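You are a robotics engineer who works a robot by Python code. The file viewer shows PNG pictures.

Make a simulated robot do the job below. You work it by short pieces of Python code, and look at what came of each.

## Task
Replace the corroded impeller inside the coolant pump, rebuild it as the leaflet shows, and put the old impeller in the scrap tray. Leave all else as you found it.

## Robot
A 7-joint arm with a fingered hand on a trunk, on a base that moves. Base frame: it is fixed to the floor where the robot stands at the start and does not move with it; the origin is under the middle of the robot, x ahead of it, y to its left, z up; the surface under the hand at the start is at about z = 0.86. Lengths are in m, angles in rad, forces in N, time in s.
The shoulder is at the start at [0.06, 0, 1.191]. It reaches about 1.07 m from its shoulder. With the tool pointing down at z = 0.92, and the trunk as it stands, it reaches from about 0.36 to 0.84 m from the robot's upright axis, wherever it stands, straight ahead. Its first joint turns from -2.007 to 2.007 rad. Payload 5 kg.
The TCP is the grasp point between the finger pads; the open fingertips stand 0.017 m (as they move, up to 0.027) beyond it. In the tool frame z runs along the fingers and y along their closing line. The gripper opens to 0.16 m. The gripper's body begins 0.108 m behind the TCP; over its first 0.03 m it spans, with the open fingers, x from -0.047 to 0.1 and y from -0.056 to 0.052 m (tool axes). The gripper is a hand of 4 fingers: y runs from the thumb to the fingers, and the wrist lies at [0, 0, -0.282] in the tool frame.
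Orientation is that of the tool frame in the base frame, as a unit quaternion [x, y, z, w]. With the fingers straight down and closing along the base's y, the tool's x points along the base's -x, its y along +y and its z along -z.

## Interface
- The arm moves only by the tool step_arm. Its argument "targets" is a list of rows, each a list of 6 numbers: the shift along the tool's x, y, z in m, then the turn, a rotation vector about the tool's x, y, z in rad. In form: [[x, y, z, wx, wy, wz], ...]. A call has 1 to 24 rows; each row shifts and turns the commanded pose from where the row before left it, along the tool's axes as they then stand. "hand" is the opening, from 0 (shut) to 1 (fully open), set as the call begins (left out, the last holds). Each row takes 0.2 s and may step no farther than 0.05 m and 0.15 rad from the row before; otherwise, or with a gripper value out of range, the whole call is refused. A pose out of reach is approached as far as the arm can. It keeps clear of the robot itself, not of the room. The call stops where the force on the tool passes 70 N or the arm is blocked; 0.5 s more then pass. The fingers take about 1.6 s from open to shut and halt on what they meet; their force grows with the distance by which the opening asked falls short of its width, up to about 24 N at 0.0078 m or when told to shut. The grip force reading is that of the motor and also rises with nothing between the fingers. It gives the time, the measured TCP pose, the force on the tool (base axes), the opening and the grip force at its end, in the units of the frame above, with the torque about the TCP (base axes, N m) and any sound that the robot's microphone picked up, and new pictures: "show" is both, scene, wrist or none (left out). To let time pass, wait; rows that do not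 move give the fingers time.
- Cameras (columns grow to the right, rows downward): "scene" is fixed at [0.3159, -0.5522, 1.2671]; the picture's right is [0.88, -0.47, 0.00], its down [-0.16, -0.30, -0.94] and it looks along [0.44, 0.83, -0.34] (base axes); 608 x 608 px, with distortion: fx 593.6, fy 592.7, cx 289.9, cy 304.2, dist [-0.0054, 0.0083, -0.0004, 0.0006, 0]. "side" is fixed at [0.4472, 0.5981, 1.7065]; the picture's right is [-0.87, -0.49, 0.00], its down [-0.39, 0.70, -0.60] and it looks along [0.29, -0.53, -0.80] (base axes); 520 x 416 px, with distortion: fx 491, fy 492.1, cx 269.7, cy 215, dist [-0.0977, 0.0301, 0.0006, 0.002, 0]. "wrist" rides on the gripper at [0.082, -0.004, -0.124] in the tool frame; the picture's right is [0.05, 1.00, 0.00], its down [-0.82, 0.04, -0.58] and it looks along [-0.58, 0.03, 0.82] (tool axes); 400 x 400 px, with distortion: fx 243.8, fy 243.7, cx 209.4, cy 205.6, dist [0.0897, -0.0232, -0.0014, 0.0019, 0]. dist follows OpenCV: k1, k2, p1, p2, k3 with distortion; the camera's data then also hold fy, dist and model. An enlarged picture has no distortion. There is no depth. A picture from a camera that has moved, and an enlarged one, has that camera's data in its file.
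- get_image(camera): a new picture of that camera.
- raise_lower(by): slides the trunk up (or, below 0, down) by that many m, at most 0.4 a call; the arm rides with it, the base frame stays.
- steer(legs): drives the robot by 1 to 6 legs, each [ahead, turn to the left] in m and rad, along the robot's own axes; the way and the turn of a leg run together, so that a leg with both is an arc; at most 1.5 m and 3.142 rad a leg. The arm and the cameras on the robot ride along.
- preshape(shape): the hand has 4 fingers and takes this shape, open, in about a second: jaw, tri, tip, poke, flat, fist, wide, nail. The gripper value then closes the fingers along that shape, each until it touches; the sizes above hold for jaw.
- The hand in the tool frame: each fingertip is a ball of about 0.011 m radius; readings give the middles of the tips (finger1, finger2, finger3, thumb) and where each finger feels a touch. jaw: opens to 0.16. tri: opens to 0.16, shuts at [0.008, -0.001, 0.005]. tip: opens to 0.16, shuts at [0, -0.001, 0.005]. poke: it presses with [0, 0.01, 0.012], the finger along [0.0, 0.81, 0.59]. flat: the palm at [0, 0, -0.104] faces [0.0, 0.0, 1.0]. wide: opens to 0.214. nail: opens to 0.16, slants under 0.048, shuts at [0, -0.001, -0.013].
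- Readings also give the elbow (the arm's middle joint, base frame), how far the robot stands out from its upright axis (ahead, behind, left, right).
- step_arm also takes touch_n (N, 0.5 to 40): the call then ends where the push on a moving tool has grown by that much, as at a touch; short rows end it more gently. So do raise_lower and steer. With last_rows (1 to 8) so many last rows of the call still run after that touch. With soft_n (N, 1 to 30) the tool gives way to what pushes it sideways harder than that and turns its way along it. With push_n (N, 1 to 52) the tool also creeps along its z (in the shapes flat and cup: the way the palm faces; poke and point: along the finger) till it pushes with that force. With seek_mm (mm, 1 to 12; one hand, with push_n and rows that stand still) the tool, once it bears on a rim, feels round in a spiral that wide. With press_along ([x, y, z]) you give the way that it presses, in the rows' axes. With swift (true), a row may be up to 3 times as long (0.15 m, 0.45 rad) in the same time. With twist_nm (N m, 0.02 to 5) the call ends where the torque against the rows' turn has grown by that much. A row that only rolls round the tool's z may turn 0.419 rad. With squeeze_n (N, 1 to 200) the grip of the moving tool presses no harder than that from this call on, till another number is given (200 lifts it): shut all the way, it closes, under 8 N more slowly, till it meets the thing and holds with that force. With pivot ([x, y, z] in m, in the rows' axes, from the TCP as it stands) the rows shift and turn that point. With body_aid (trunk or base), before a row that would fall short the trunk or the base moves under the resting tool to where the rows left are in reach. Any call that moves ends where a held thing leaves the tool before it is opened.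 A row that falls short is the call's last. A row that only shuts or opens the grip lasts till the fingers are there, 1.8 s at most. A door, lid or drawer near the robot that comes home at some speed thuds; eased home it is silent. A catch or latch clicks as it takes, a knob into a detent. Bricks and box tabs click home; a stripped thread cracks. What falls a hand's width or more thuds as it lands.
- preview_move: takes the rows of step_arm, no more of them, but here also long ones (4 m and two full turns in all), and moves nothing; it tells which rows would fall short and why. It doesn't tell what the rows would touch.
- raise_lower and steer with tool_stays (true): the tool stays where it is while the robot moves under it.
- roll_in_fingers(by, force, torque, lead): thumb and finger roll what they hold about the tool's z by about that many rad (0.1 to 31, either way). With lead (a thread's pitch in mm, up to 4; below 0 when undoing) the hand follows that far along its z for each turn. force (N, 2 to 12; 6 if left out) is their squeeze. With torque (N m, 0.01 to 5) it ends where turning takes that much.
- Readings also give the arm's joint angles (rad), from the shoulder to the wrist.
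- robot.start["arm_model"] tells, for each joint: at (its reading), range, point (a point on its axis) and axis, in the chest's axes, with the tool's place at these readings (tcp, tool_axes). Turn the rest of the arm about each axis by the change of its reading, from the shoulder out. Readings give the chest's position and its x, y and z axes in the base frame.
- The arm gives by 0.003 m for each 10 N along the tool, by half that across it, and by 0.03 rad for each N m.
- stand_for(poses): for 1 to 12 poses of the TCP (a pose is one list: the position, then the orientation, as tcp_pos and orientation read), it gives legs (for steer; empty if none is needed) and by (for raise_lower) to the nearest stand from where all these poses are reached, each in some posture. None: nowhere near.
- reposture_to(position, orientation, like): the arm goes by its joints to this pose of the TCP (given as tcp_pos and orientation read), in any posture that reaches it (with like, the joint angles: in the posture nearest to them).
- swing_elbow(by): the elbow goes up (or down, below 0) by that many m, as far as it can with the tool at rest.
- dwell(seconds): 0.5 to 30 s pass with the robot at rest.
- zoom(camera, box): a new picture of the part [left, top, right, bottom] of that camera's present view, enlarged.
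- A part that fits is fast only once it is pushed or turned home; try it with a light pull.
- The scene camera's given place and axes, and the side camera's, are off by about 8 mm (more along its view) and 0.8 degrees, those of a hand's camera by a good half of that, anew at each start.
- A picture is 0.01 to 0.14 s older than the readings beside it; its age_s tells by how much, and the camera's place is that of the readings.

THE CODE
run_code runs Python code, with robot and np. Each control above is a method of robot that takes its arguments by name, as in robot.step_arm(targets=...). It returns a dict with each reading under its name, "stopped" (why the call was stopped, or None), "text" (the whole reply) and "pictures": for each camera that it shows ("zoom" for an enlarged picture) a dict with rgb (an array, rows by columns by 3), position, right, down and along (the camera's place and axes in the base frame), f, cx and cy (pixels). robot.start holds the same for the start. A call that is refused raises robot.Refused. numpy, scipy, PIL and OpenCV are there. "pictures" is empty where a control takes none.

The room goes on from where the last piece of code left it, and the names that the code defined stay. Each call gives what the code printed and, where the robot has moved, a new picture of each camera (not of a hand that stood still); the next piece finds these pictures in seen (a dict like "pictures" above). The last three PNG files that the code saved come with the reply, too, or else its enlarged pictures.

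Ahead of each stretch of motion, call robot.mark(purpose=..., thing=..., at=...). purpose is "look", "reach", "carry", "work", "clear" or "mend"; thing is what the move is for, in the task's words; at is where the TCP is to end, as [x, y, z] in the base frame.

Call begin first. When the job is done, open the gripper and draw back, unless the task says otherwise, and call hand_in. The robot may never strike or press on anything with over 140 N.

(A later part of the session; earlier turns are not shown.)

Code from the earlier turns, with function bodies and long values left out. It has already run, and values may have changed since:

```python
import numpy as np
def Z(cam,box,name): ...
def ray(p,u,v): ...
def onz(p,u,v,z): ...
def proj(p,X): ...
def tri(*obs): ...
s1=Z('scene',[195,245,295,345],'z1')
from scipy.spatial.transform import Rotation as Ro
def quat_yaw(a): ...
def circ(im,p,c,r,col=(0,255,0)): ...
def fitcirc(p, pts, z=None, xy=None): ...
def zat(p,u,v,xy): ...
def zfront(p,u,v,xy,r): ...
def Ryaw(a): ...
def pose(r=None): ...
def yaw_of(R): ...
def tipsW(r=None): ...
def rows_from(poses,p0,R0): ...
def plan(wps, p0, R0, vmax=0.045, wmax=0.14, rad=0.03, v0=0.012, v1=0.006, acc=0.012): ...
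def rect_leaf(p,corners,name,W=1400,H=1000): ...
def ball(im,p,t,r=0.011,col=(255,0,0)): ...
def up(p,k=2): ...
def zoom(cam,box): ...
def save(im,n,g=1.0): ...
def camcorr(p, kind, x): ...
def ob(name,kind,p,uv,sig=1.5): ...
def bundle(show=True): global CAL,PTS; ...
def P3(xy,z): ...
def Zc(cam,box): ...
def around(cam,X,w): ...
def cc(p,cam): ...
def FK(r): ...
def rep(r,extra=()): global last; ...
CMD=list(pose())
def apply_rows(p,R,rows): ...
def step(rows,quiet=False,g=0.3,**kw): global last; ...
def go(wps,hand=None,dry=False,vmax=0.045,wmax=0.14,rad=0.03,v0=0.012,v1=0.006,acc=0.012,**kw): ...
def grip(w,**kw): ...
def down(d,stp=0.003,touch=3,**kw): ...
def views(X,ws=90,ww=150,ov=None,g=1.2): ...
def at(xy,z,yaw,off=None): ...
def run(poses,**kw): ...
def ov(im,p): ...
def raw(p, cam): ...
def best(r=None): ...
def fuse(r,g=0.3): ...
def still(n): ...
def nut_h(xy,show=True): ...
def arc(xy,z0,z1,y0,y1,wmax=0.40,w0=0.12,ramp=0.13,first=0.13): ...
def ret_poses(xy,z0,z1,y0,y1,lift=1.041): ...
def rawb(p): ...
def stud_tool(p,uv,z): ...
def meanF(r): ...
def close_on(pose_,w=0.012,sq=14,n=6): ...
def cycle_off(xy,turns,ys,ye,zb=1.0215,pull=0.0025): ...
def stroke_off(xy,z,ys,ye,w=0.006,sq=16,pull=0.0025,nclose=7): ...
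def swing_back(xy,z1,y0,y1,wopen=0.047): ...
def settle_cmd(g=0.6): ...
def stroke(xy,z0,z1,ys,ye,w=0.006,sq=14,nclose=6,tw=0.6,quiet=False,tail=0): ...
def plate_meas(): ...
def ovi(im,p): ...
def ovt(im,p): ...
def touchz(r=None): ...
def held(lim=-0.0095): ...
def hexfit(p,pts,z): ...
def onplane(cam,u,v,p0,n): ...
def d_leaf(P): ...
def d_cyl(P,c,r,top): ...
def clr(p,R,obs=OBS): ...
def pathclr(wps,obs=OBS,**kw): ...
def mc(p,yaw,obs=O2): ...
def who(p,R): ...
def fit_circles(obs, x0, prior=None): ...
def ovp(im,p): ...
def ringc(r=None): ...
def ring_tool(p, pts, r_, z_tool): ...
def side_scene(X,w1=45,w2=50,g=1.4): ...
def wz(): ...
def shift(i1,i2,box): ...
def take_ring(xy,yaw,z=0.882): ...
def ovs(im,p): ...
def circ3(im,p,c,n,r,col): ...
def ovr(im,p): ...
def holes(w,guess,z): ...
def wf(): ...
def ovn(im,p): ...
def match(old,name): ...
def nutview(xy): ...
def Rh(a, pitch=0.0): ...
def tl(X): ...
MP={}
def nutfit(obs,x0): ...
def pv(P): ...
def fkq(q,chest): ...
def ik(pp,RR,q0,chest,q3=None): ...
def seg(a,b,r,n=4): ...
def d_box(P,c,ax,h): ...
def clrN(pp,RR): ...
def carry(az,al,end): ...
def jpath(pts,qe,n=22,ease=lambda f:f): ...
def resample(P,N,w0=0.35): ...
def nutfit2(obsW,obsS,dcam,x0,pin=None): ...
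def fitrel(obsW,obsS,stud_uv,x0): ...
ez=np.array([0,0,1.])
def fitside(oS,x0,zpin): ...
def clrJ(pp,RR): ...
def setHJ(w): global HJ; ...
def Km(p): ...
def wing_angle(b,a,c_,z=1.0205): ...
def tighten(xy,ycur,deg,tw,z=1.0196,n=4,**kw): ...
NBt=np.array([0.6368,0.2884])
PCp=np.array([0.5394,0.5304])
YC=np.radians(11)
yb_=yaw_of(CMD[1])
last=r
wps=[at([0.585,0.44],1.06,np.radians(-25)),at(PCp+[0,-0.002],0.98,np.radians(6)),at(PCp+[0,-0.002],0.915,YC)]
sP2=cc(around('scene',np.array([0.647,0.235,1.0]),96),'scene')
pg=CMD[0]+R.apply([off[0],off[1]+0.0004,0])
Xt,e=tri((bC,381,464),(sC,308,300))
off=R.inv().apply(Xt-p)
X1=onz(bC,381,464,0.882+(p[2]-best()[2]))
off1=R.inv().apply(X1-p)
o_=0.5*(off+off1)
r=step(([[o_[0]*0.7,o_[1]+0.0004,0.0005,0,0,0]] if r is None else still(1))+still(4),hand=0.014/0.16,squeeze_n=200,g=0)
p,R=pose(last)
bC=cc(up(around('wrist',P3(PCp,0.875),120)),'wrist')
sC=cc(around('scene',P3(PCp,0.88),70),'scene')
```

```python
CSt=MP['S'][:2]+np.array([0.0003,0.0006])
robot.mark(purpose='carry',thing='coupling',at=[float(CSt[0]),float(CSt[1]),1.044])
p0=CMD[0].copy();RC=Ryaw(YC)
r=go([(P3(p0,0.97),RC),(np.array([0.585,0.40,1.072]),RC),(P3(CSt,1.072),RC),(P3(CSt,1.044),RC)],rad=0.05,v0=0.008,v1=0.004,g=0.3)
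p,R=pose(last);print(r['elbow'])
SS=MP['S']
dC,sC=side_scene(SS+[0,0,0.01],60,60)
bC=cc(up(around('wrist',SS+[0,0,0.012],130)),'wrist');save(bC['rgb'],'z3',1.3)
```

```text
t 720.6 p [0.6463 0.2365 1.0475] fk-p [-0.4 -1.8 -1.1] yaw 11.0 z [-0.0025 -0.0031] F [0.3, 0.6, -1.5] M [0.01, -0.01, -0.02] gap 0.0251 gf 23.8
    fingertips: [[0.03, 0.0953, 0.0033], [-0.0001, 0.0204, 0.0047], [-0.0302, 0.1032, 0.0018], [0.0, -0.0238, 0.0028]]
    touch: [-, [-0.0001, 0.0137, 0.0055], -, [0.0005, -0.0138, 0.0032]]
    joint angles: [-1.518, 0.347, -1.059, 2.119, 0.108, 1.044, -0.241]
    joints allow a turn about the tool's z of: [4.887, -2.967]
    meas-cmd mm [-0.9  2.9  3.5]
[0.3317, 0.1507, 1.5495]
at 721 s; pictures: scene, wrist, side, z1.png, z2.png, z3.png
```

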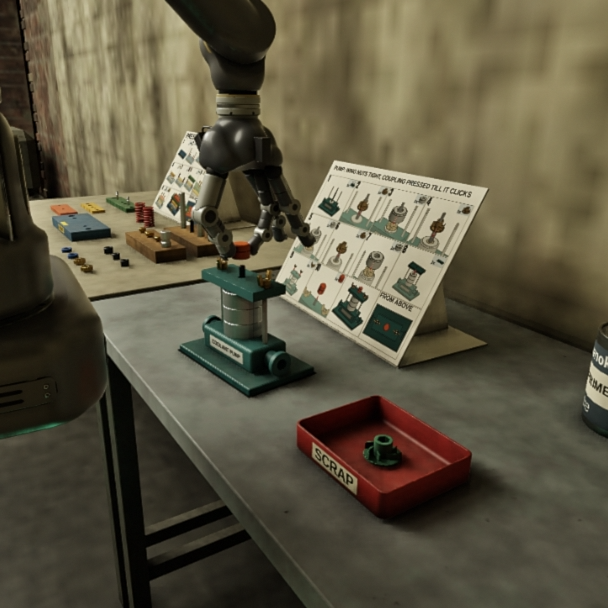

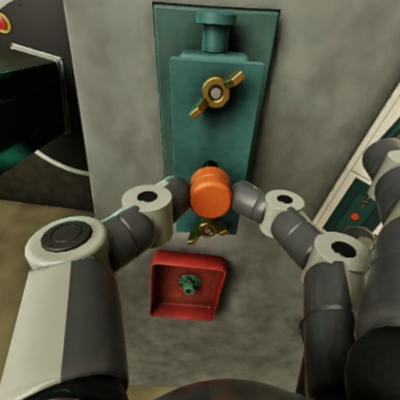

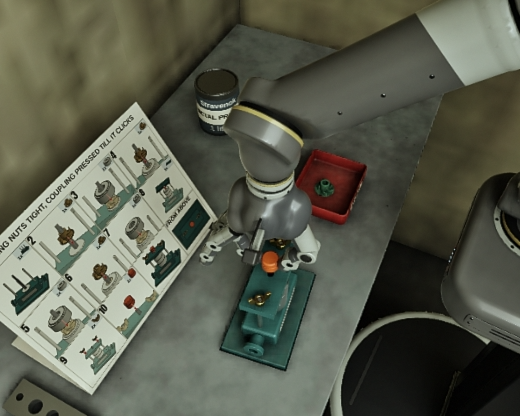

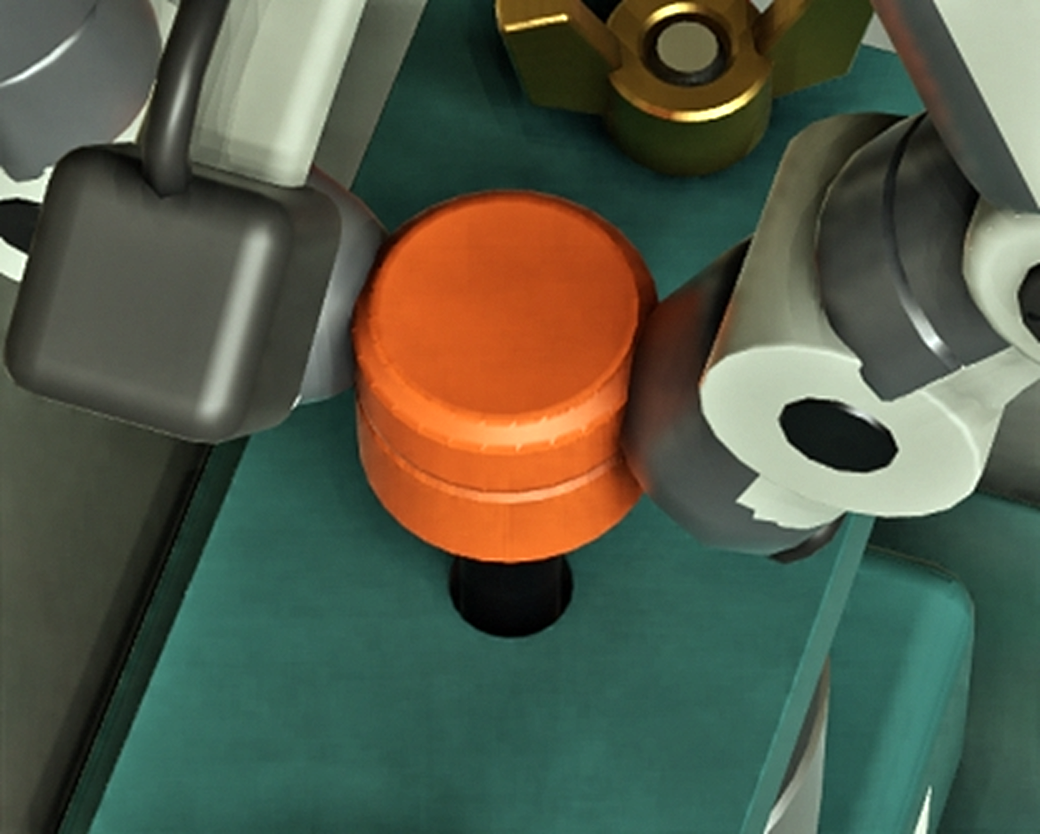

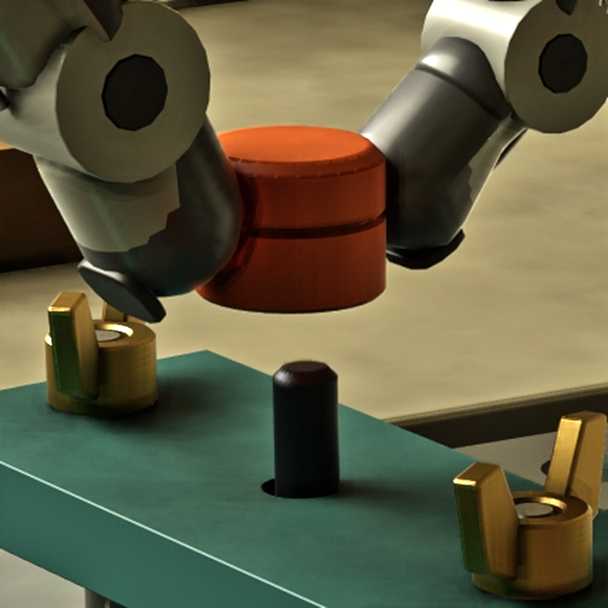

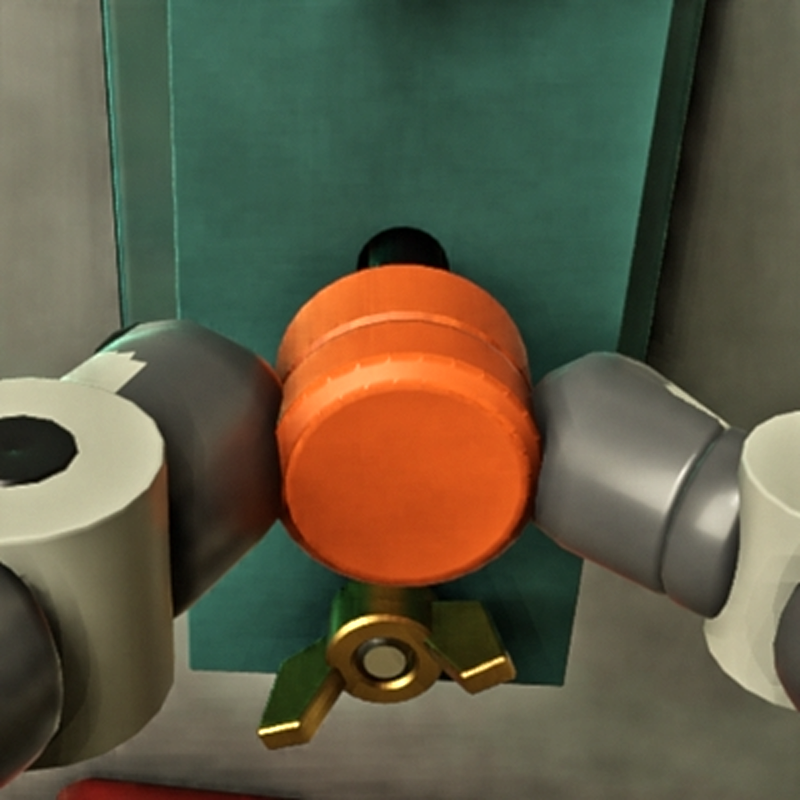

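```python
obs=[(sC,[(215,303),(250,311),(300,313),(345,308),(375,299),(386,288)],0.0138,0.0007),
     (sC,[(232,131),(265,126),(300,125),(335,129),(360,136),(372,146),(345,159),(300,163),(255,161)],0.012,0.022),
     (dC,[(360,448),(380,497),(425,539),(470,557),(510,562),(560,554),(605,530)],0.0138,0.0007),
     (dC,[(372,300),(395,238),(450,200),(505,192),(570,203),(620,245),(638,302),(612,368),(560,404),(505,414),(440,398),(392,360)],0.012,0.022)]
x,e=fit_circles(obs,np.array([*SS[:2],1.028,0.001,0.001]));print(np.round(x,4),e,'rel shaft mm',np.round((x[:3]-SS)*1000,1),'tilt deg',np.degrees(x[3:]).round(1))
print(proj(sC,SS),proj(dC,SS),proj(dC,SS-[0,0,0.018]))
for nm,cam in (('z1',dC),('z2',sC)):
    im=cam['rgb'].copy();n=np.array([x[3],x[4],1.]);circ3(im,cam,x[:3],n,0.014,(0,255,0));circ3(im,cam,x[:3]+0.022*n,n,0.012,(0,255,0));circ3(im,cam,SS,ez,0.0032,(255,255,0));save(im,nm,1.3)
```

```text
[ 0.6459  0.2353  1.0295  0.0295 -0.0105] 0.1636387791296935 rel shaft mm [-1.   2.3 10.9] tilt deg [ 1.7 -0.6]
[305.0404 366.6061] [512.2595 473.1925] [511.7136 571.5287]
at 721 s; pictures: z1.png, z2.png
```

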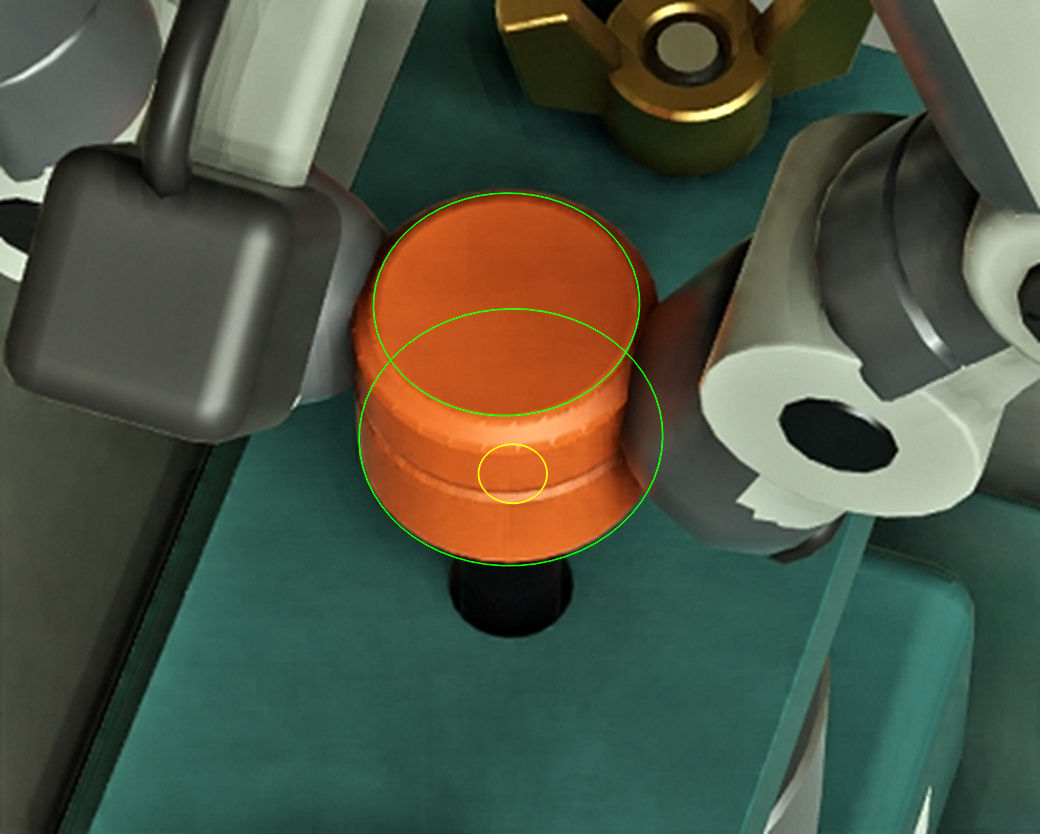

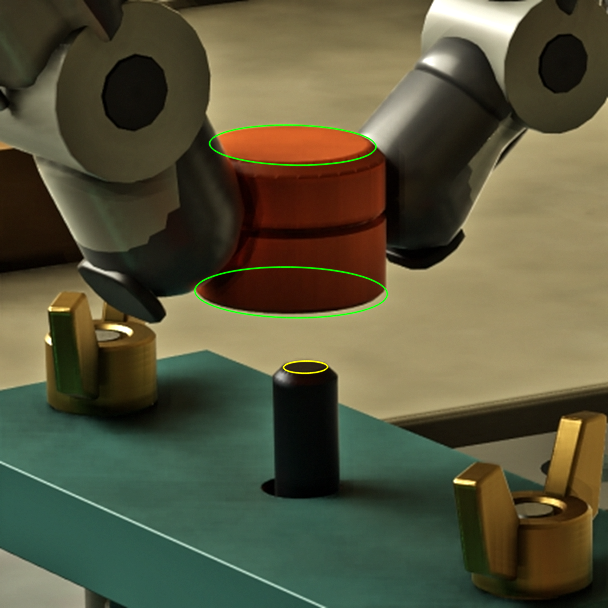

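```python
dR=Ro.from_rotvec(0.75*np.array([x[4],-x[3],0]))
piv=CMD[0]+np.array([0,0,-0.018])
c1=piv+dR.apply(CMD[0]-piv)+np.r_[-(x[:2]-SS[:2]),0];R1=dR*CMD[1]
robot.mark(purpose='carry',thing='coupling',at=[float(c1[0]),float(c1[1]),1.038])
r=run([(c1-0.003*ez,R1),(c1-0.0065*ez,R1),(c1-0.0085*ez,R1)],g=0)
dC,sC=side_scene(SS+[0,0,0.01],60,60)
```

```text
t 721.4 p [0.6498 0.2319 1.0391] fk-p [-1.1  0.3 -1.5] yaw 11.0 z [ 0.0208 -0.0094] F [0.2, -0.4, -0.4] M [-0.01, 0.03, -0.01] gap 0.0251 gf 23.7
    fingertips: [[0.03, 0.0953, 0.0033], [-0.0001, 0.0204, 0.0047], [-0.0302, 0.1032, 0.0018], [0.0, -0.0238, 0.0028]]
    touch: [-, [-0.0002, 0.0142, 0.0044], -, [0.0006, -0.0139, 0.0024]]
    joint angles: [-1.524, 0.354, -1.058, 2.142, 0.127, 0.984, -0.223]
    joints allow a turn about the tool's z of: [4.887, -3.142]
    meas-cmd mm [ 2.3 -0.1  2.8]
at 721 s; pictures: scene, wrist, side, z1.png, z2.png
```

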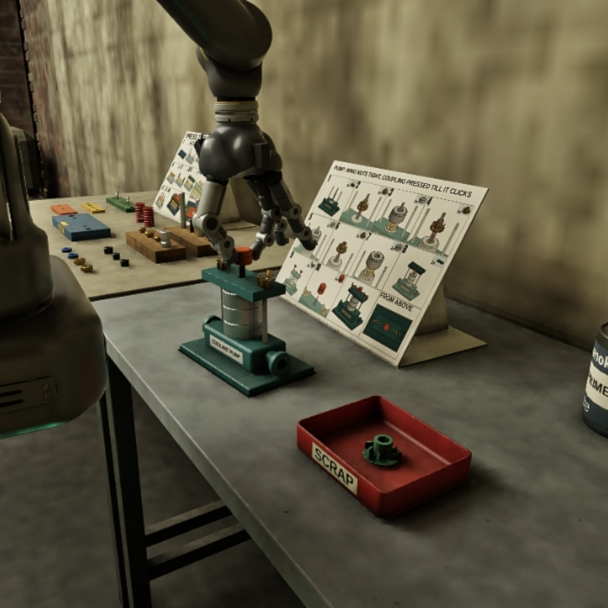

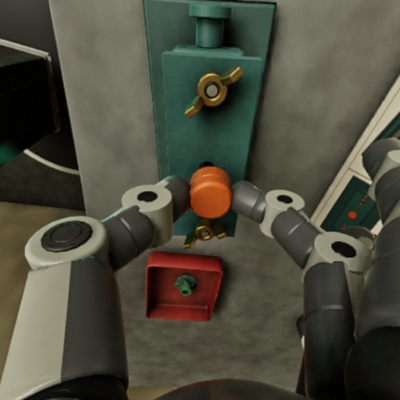

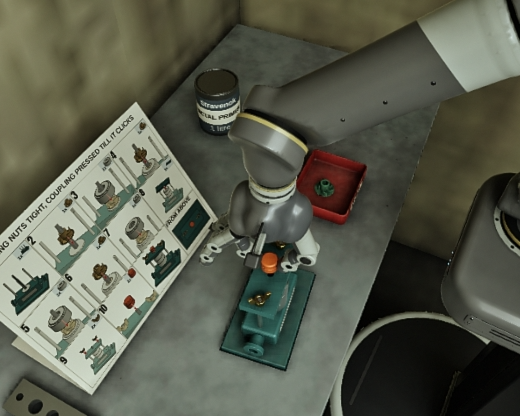

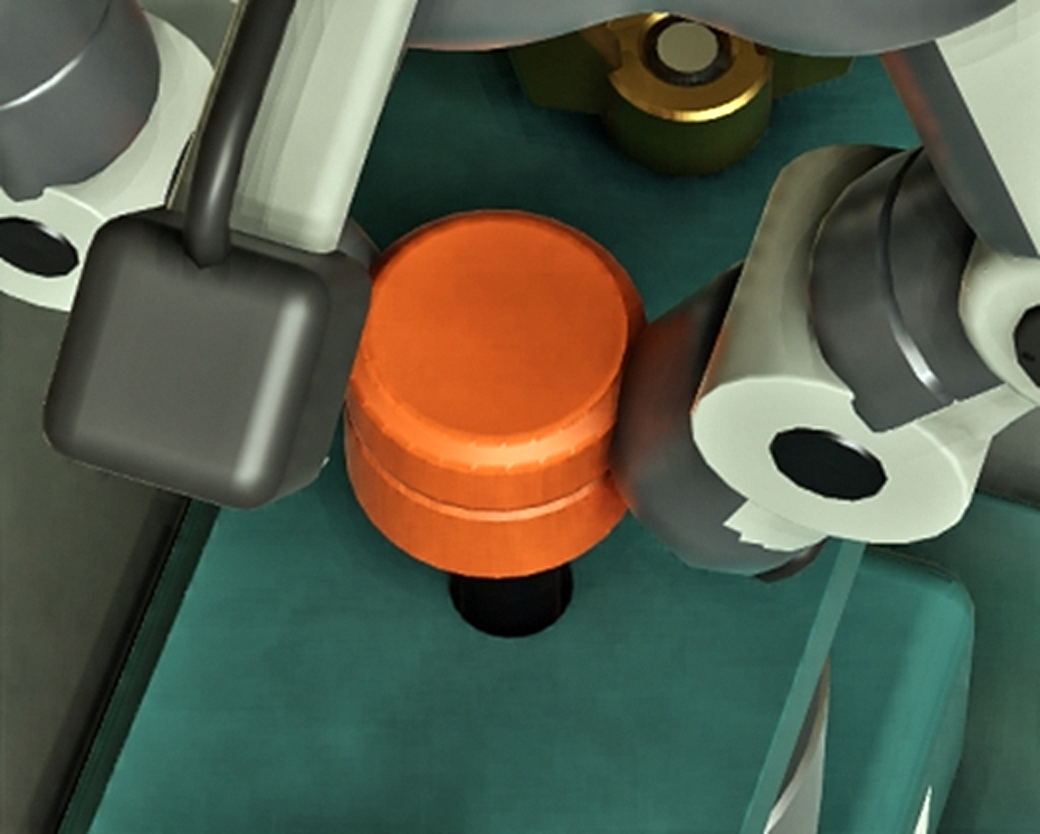

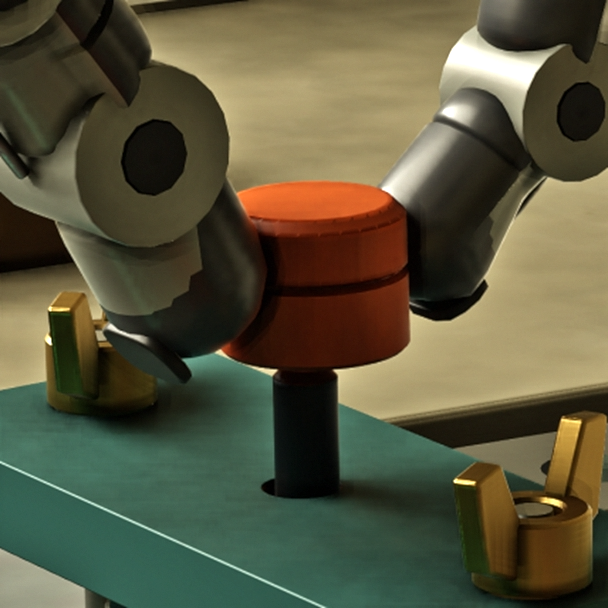

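```python
obs=[(sC,[(240,362),(275,368),(325,369),(370,364),(398,355),(410,342)],0.0138,0.0007),
     (sC,[(252,188),(285,183),(322,181),(355,184),(380,191),(393,201),(366,215),(322,220),(275,218)],0.012,0.022),
     (dC,[(347,462),(367,512),(412,555),(457,573),(497,578),(547,570),(592,546)],0.0138,0.0007),
     (dC,[(362,320),(385,258),(440,220),(495,212),(560,223),(610,265),(627,322),(602,388),(550,424),(495,434),(430,418),(382,380)],0.012,0.022)]
x,e=fit_circles(obs,x);print(np.round(x,4),e,'rel shaft mm',np.round((x[:3]-SS)*1000,1),'tilt deg',np.degrees(x[3:]).round(1))
c1=CMD[0]+np.r_[-(x[:2]-SS[:2])*0.85,0];R1=CMD[1]
robot.mark(purpose='carry',thing='coupling',at=[float(CSt[0]),float(CSt[1]),1.026])
r=run([(c1-0.0007*ez,R1),(c1-0.003*ez,R1)]+[(c1-(0.003+0.0025*k)*ez,R1) for k in range(1,6)],touch_n=4,g=0)
dC,sC=side_scene(SS+[0,0,0.01],60,60)
```

```text
[ 0.6485  0.233   1.0213  0.0121 -0.0046] 0.18775776730204732 rel shaft mm [1.6 0.  2.7] tilt deg [ 0.7 -0.3]
t 723.1 p [0.6488 0.2308 1.0305] fk-p [-1.7  0.8 -1. ] yaw 11.0 z [ 0.0236 -0.0091] F [-0.6, 2.1, -0.5] M [0.02, -0.02, 0.01] gap 0.0249 gf 23.3
    fingertips: [[0.03, 0.0953, 0.0033], [-0.0001, 0.0204, 0.0047], [-0.0302, 0.1032, 0.0018], [-0.0007, -0.0228, 0.0027]]
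    touch: [-, [0.0003, 0.0138, 0.0059], -, [0.0004, -0.0139, 0.0025]]
    joint angles: [-1.51, 0.363, -1.042, 2.155, 0.15, 0.96, -0.227]
    joints allow a turn about the tool's z of: [4.887, -3.142]
    stopped in row 6: the force on the tool changed by as much as was asked; the commanded pose now lies on the row's line, as far along as the tool got
    meas-cmd mm [ 2.7 -1.2 -0. ]
at 723 s; pictures: scene, wrist, side, z1.png, z2.png
```

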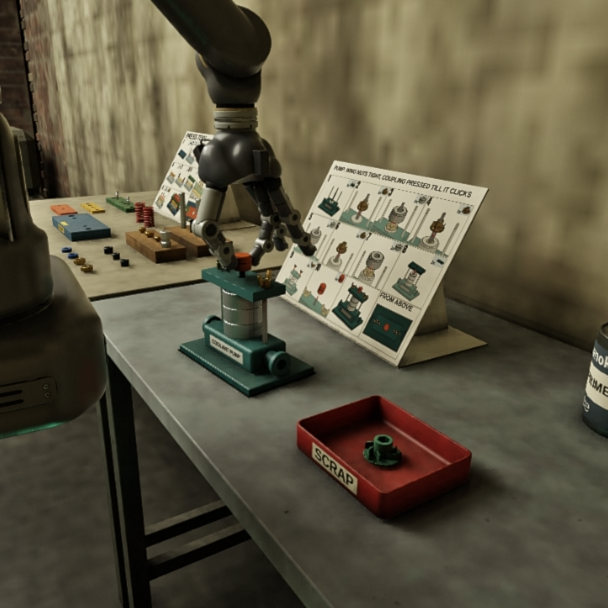

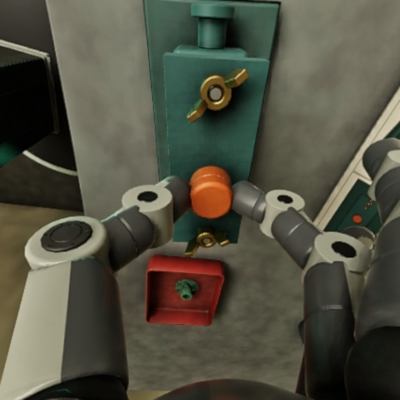

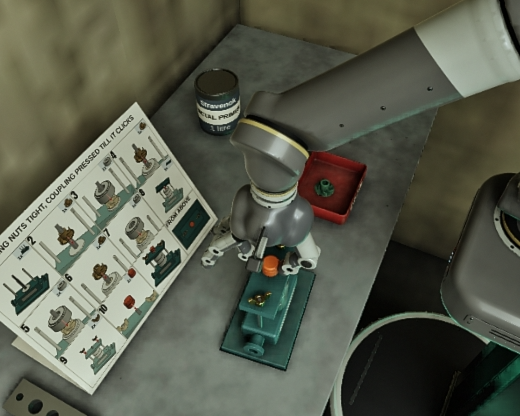

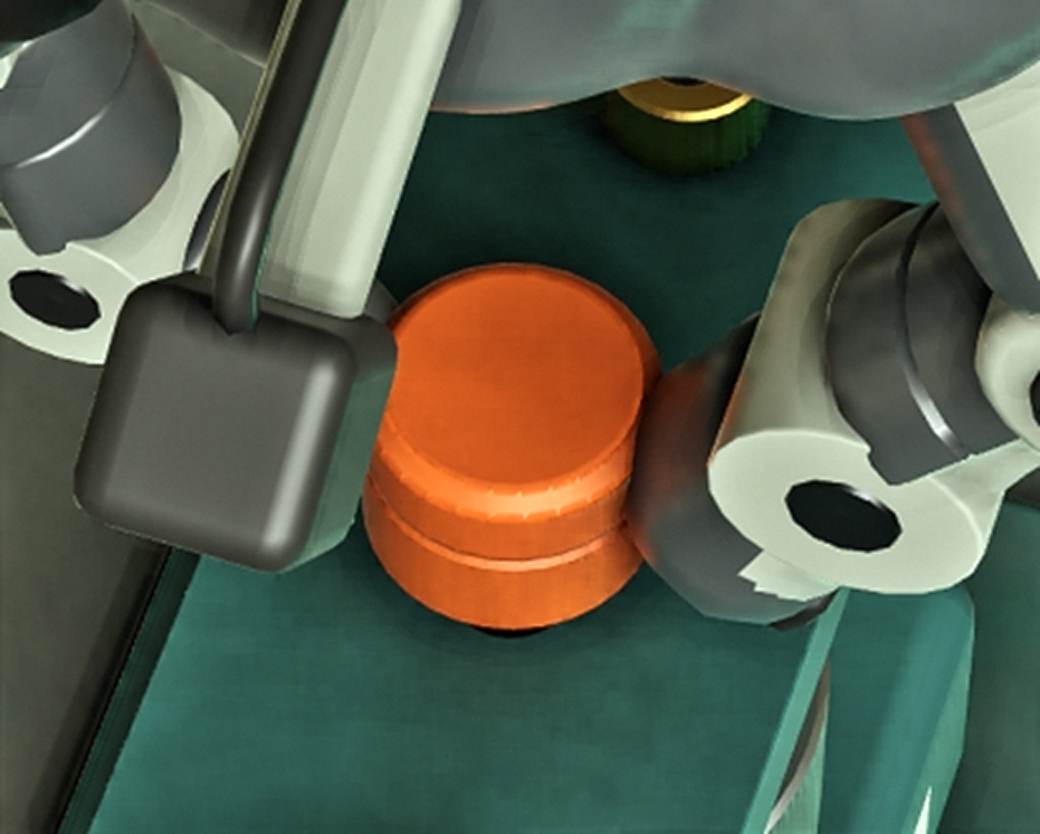

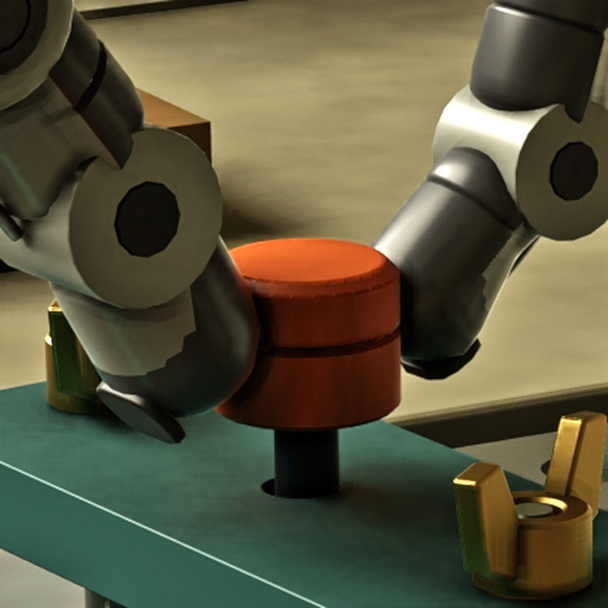

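```python
robot.mark(purpose='work',thing='coupling',at=[float(CSt[0]),float(CSt[1]),1.022])
c1=CMD[0]+np.array([-0.0001,0.0004,0]);R1=CMD[1]
r=run([(c1-0.0015*k*ez,R1) for k in range(1,10)],touch_n=20,g=0)
print(r.get('heard'))
dC,sC=side_scene(SS+[0,0,0.01],60,60)
sP2=cc(around('scene',np.array([0.647,0.235,1.0]),96),'scene'); save(up(sP2)['rgb'],'z3',1.5)
```

```text
t 725.1 p [0.6477 0.2325 1.0236] fk-p [ 0.  -1.2 -0.8] yaw 10.9 z [ 0.0233 -0.0063] F [-4.3, 1.1, 14.8] M [0.0, 0.03, 0.02] gap 0.0252 gf 24.3
    fingertips: [[0.03, 0.0953, 0.0033], [-0.0001, 0.0204, 0.0047], [-0.0301, 0.1021, 0.0016], [-0.0007, -0.0228, 0.0027]]
    touch: [-, [-0.0001, 0.0146, 0.0048], -, [0.0013, -0.0138, 0.0029]]
    joint angles: [-1.487, 0.379, -1.021, 2.159, 0.176, 0.942, -0.241]
    joints allow a turn about the tool's z of: [4.887, -3.142]
    heard: snap
    meas-cmd mm [1.7 0.1 6.6]
snap
at 725 s; pictures: scene, wrist, side, z1.png, z2.png, z3.png
```

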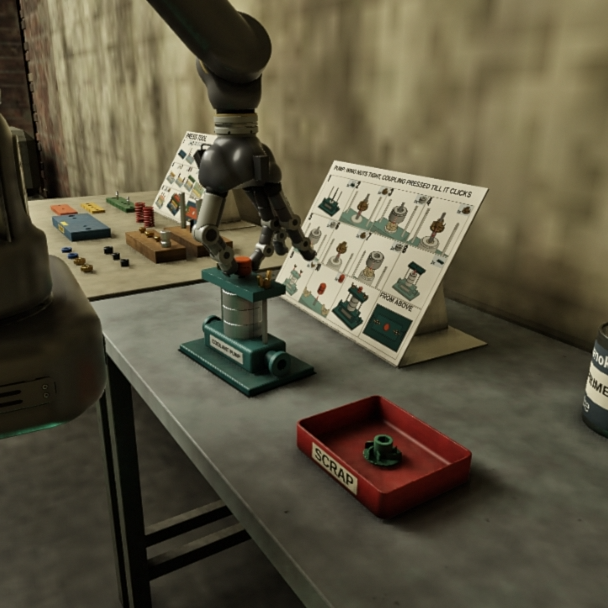

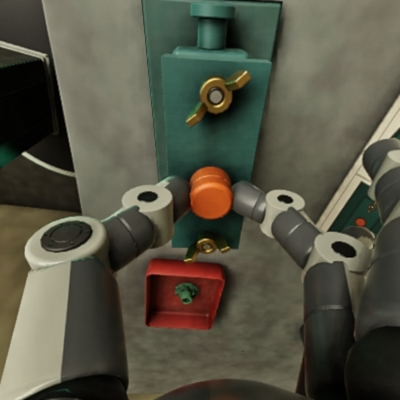

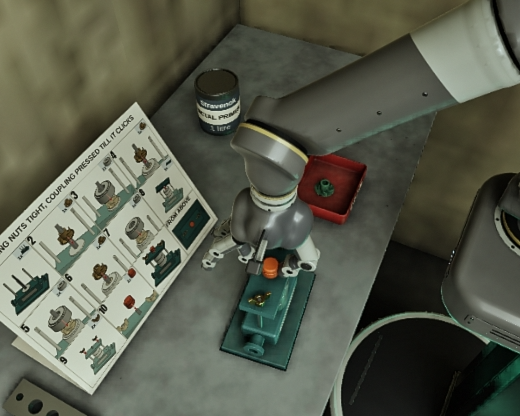

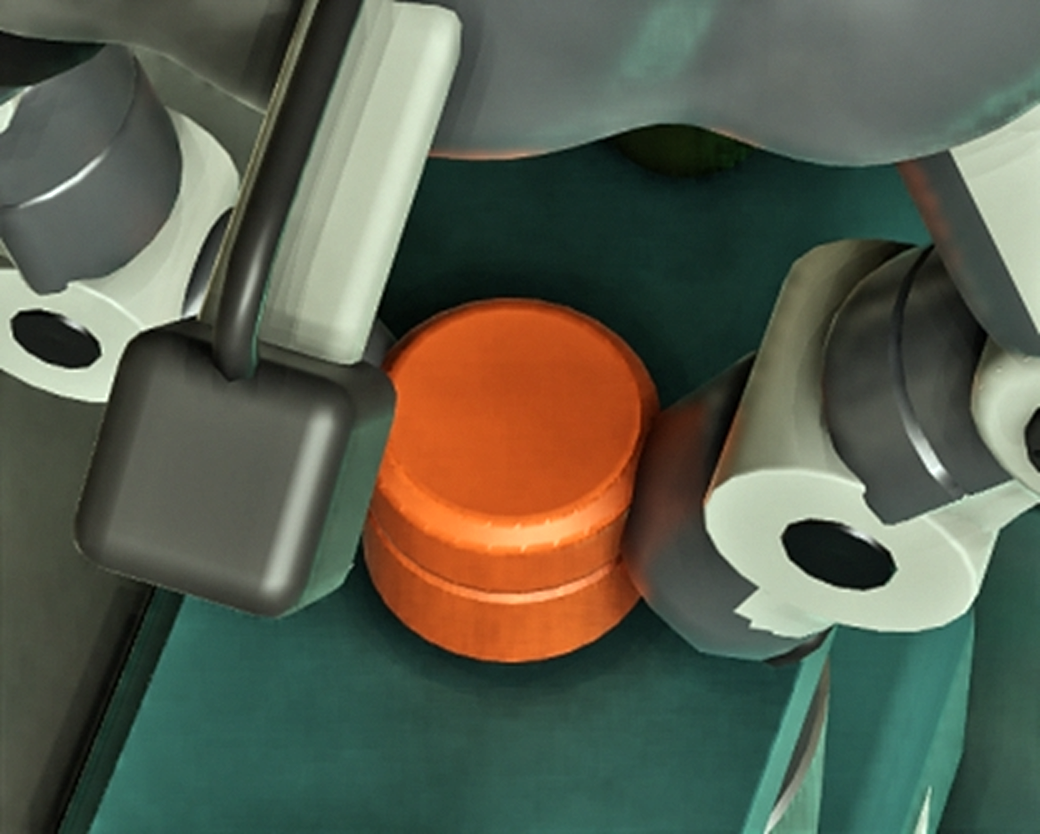

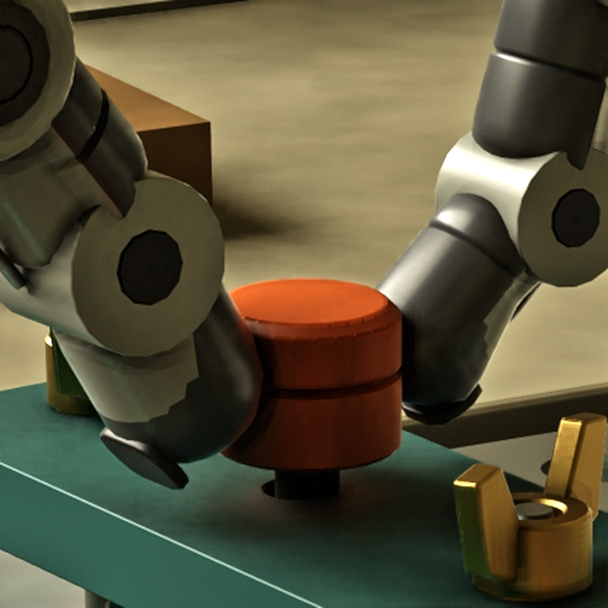

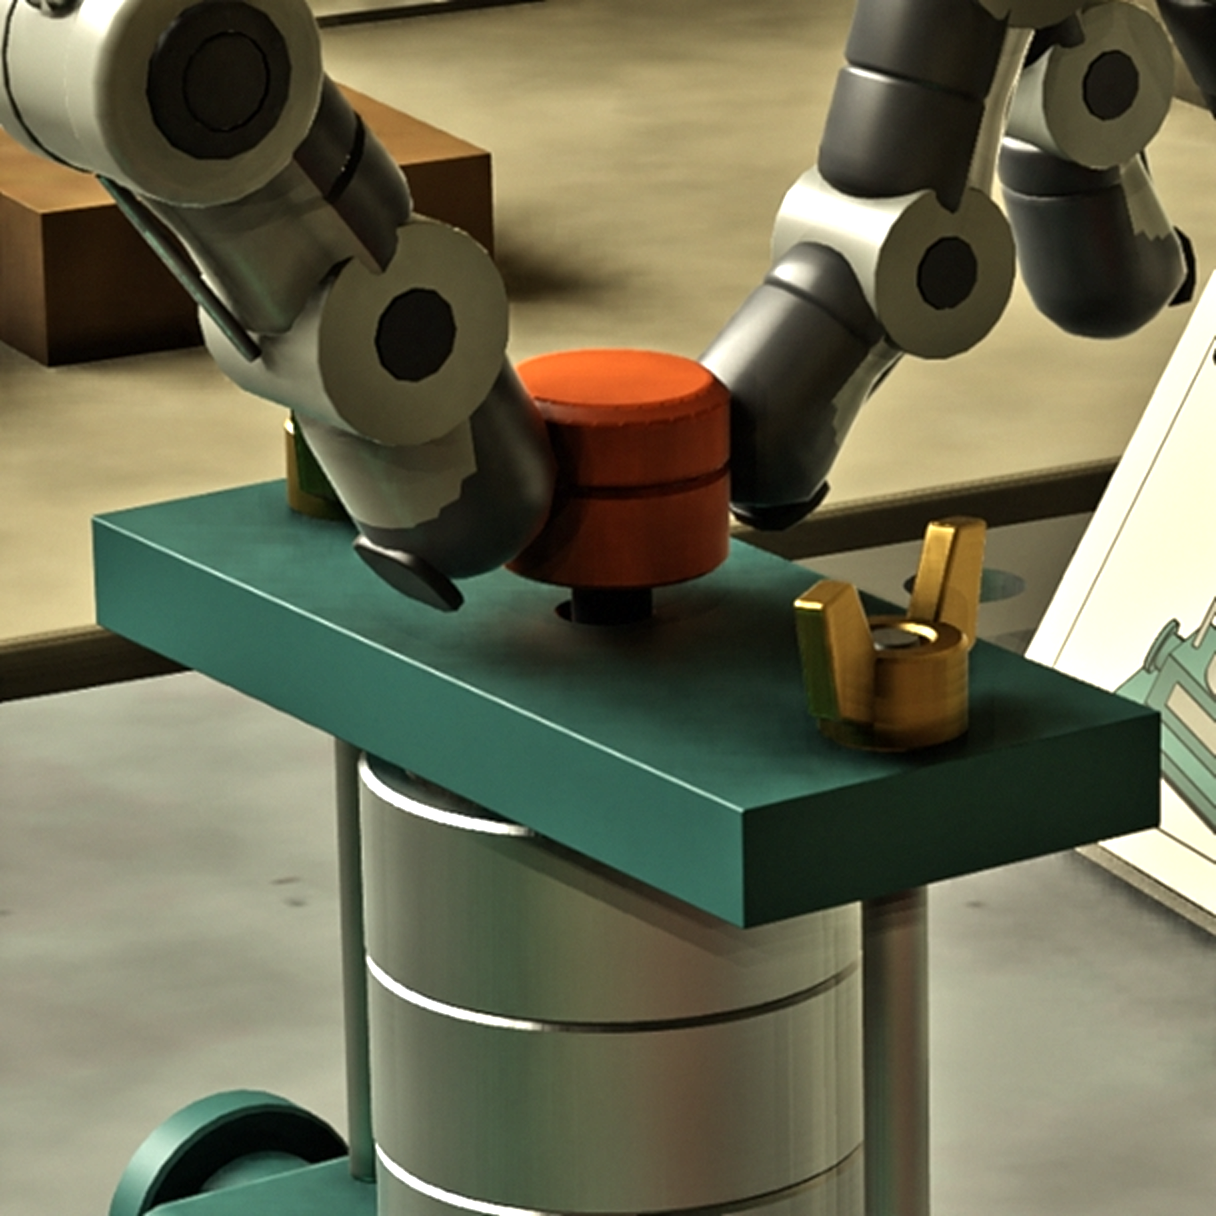

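```python
robot.mark(purpose='work',thing='coupling',at=[float(CSt[0]),float(CSt[1]),1.024])
c1=CMD[0].copy();R1=CMD[1]
r=run([(c1+[-0.0003,0.0001,0.0022],R1),(c1+[-0.0006,0.0002,0.0043],R1)]+[(c1+[-0.0006,0.0002,0.0043],R1)]*3,g=0)
for k in range(3):
    Fz=meanF(last)[2]
    if Fz<-2.3 or last.get('heard'): break
    dz=min(0.0012,(Fz+3.0)*0.0003);c2=CMD[0]+[0,0,dz]
    r=run([(c2,R1)]*4,g=0)
print(meanF(last),last.get('heard'))
dC,sC=side_scene(SS+[0,0,0.01],60,60)
```

```text
t 726.2 p [0.6474 0.232  1.0236] fk-p [-0.9  1.1 -0.7] yaw 11.0 z [ 0.0221 -0.0078] F [-2.7, 1.7, 4.5] M [0.01, 0.05, -0.04] gap 0.0252 gf 23.6
    mean force: [-2.65, 1.52, 4.39]
    fingertips: [[0.03, 0.0953, 0.0033], [-0.0001, 0.0204, 0.0047], [-0.0301, 0.1021, 0.0016], [-0.0007, -0.0228, 0.0027]]
    touch: [-, [0.0008, 0.0139, 0.0048], -, [0.0001, -0.014, 0.0039]]
    joint angles: [-1.491, 0.377, -1.023, 2.159, 0.171, 0.946, -0.237]
    joints allow a turn about the tool's z of: [4.887, -3.142]
    meas-cmd mm [ 2.  -0.6  2.3]
t 727.1 p [0.6474 0.232  1.0236] fk-p [-0.5  1.5 -0.2] yaw 11.0 z [ 0.0221 -0.0078] F [-2.8, 1.4, 4.1] M [0.01, -0.03, 0.01] gap 0.0252 gf 23.9
    mean force: [-2.59, 1.29, 3.28]
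    fingertips: [[0.03, 0.0953, 0.0033], [-0.0001, 0.0204, 0.0047], [-0.0301, 0.1021, 0.0016], [-0.0007, -0.0228, 0.0027]]
    touch: [-, [0.0004, 0.0138, 0.0047], -, [0.0011, -0.0144, 0.0027]]
    joint angles: [-1.491, 0.375, -1.023, 2.159, 0.171, 0.944, -0.237]
    joints allow a turn about the tool's z of: [4.887, -3.142]
    meas-cmd mm [ 2.  -0.6  1.1]
t 728.0 p [0.6474 0.2319 1.0238] fk-p [-0.1  0.5 -0.2] yaw 11.0 z [ 0.0236 -0.0091] F [-2.5, 1.5, 1.0] M [0.04, -0.01, 0.05] gap 0.0252 gf 24.5
    mean force: [-2.33, 1.4, 0.94]
    fingertips: [[0.03, 0.0953, 0.0033], [-0.0001, 0.0204, 0.0047], [-0.0301, 0.1021, 0.0016], [-0.0007, -0.0228, 0.0027]]
    touch: [-, [0.0, 0.0132, 0.0043], -, [0.0014, -0.0143, 0.0031]]
    joint angles: [-1.491, 0.375, -1.025, 2.159, 0.169, 0.946, -0.236]
    joints allow a turn about the tool's z of: [4.887, -3.142]
    meas-cmd mm [ 2.  -0.7  0.1]
t 728.9 p [0.6475 0.2319 1.024 ] fk-p [-0.3  0.8 -0.5] yaw 11.0 z [ 0.0236 -0.0091] F [-1.0, 1.9, -1.9] M [0.03, 0.0, 0.03] gap 0.0251 gf 23.9
    mean force: [-2.04, 1.46, -1.63]
    fingertips: [[0.03, 0.0953, 0.0033], [-0.0001, 0.0204, 0.0047], [-0.0301, 0.1021, 0.0016], [-0.0007, -0.0228, 0.0027]]
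    touch: [-, [0.0004, 0.0131, 0.0047], -, [0.0006, -0.0141, 0.0034]]
    joint angles: [-1.492, 0.375, -1.025, 2.159, 0.168, 0.946, -0.236]
    joints allow a turn about the tool's z of: [4.887, -3.142]
    meas-cmd mm [ 2.1 -0.7 -0.9]
[-2.04  1.46 -1.63] None
at 729 s; pictures: scene, wrist, side, z1.png, z2.png
```

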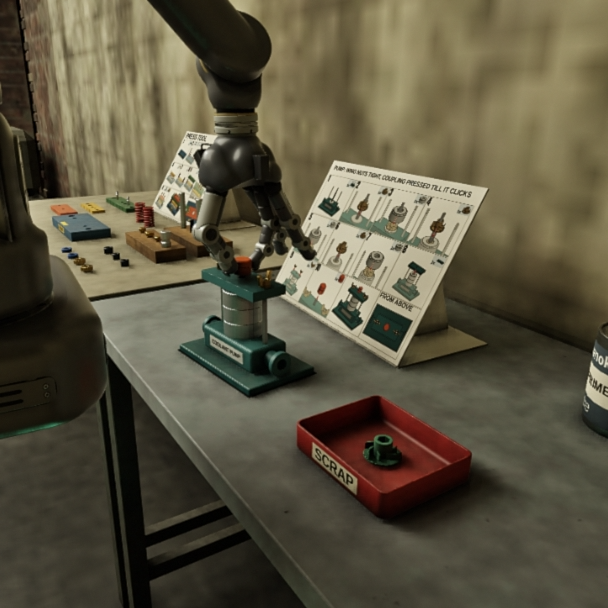

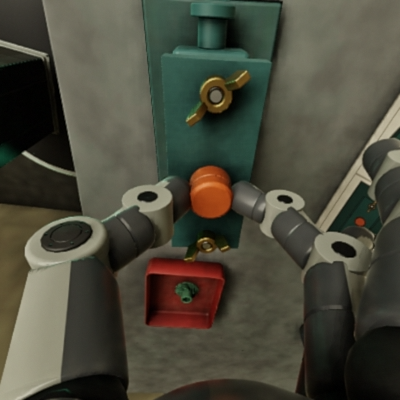

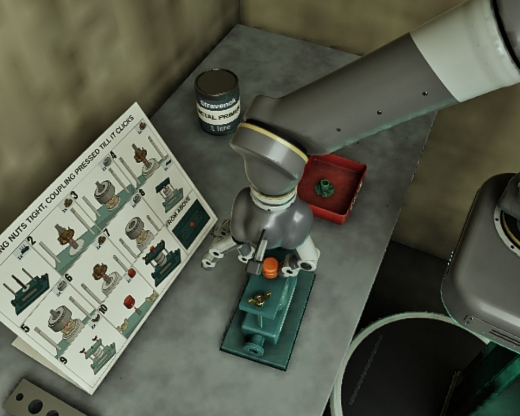

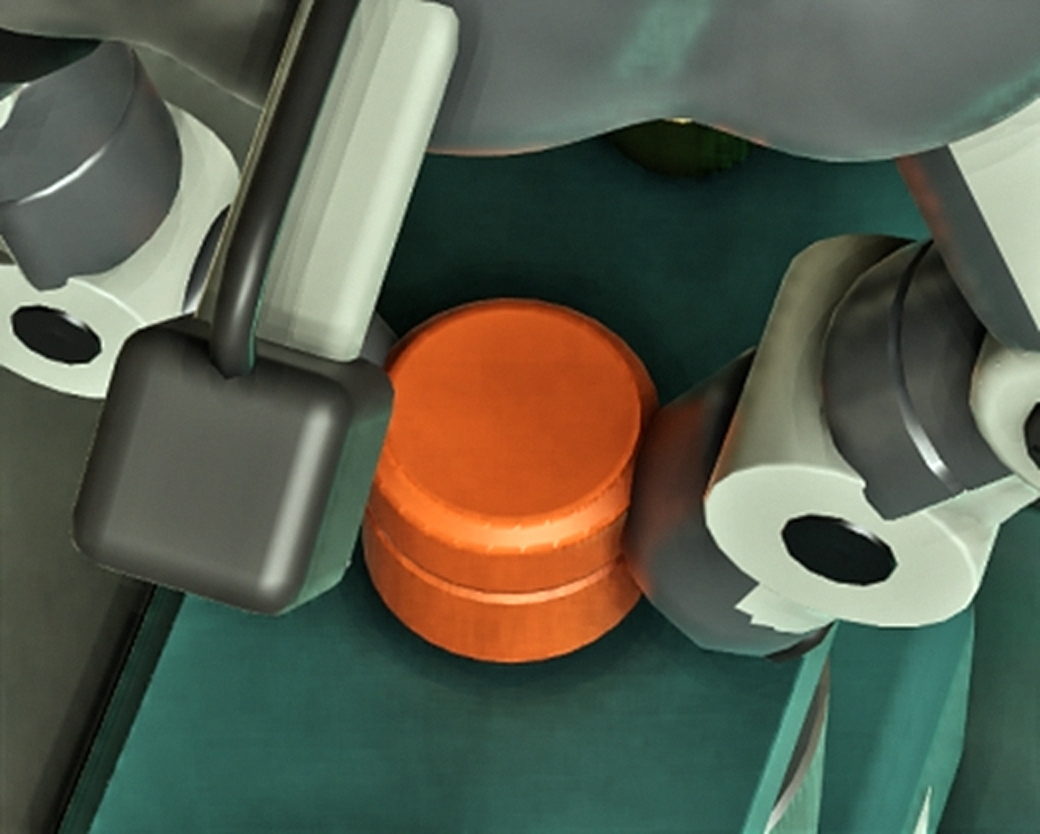

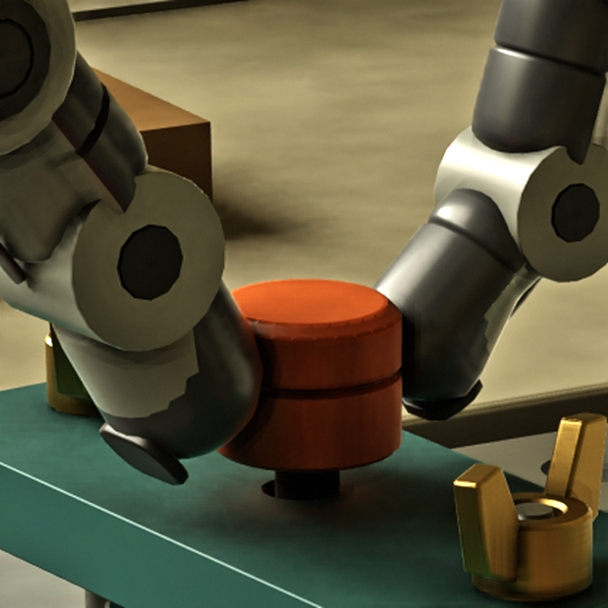

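```python
top0=sC['rgb'].copy()
c2=CMD[0]+[0.0004,0.0002,0.0007]
r=run([(c2,R1)]*4,g=0)
dC,sC=side_scene(SS+[0,0,0.01],60,60)
def topv(im):
    m=(im[:,300:320,0].astype(int)>1.9*im[:,300:320,1].astype(int))&(im[:,300:320,0]>90);return np.where(m.mean(1)>0.6)[0].min()
print(topv(top0),topv(sC['rgb']),meanF(last),last.get('heard'))
if abs(topv(top0)-topv(sC['rgb']))<=2 and meanF(last)[2]<-2 and not last.get('heard'):
    pEnd=np.array([0.58,0.22,1.17])
    robot.mark(purpose='clear',thing='coupling',at=[float(v) for v in pEnd])
    r=step(still(3),hand=0.06/0.16,g=0,quiet=True);print(r['finger_gap'],r['ft_force'],r.get('heard'))
    if r['finger_gap']>0.035:
        CMD[0],CMD[1]=best(),pose(last)[1]
        r=go([(P3(CMD[0],1.10),Ryaw(YC)),(pEnd,Ryaw(YC))],hand=0.08/0.16,rad=0.03,v0=0.008)
        wo,wn_=match(s1,'z1')
        dF=cc(up(around('side',np.array([0.647,0.235,0.97]),150)),'side'); save(dF['rgb'],'z2',1.4)
        sF=cc(around('scene',np.array([0.647,0.235,1.0]),96),'scene'); save(up(sF)['rgb'],'z3',1.5)
```

```text
t 729.9 p [0.6475 0.2324 1.0249] fk-p [ 0.   0.9 -0.6] yaw 11.0 z [ 0.0236 -0.0091] F [-2.3, 1.9, -5.6] M [0.02, 0.05, -0.01] gap 0.0247 gf 24.6
    mean force: [-1.62, 1.67, -4.24]
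    fingertips: [[0.03, 0.0953, 0.0033], [0.0013, 0.0203, 0.0049], [-0.0301, 0.1021, 0.0016], [0.0004, -0.024, 0.0032]]
    touch: [-, [0.0005, 0.0129, 0.0054], -, [0.001, -0.015, 0.0044]]
    joint angles: [-1.492, 0.374, -1.025, 2.157, 0.166, 0.949, -0.236]
    joints allow a turn about the tool's z of: [4.887, -3.142]
    meas-cmd mm [ 1.7 -0.4 -0.7]
280 280 [-1.62  1.67 -4.24] None
0.06 [-0.2, 0.1, -0.1] None
t 734.2 p [0.5792 0.2219 1.1715] fk-p [-0.2 -0.6  1.2] yaw 10.9 z [-0.0025 -0.0031] F [1.0, -0.2, -0.4] M [0.02, -0.02, -0.01] gap 0.0789 gf 0.0
    fingertips: [[0.0303, 0.1238, -0.0135], [0.0003, 0.0511, 0.0063], [-0.0307, 0.1224, -0.0128], [-0.0002, -0.0523, 0.004]]
    joint angles: [-1.635, -0.211, -0.876, 2.126, -0.565, 1.37, 0.264]
    joints allow a turn about the tool's z of: [2.793, -3.316]
    meas-cmd mm [-0.8  1.9  1.5]
at 734 s; pictures: scene, wrist, side, z1.png, z2.png, z3.png
```

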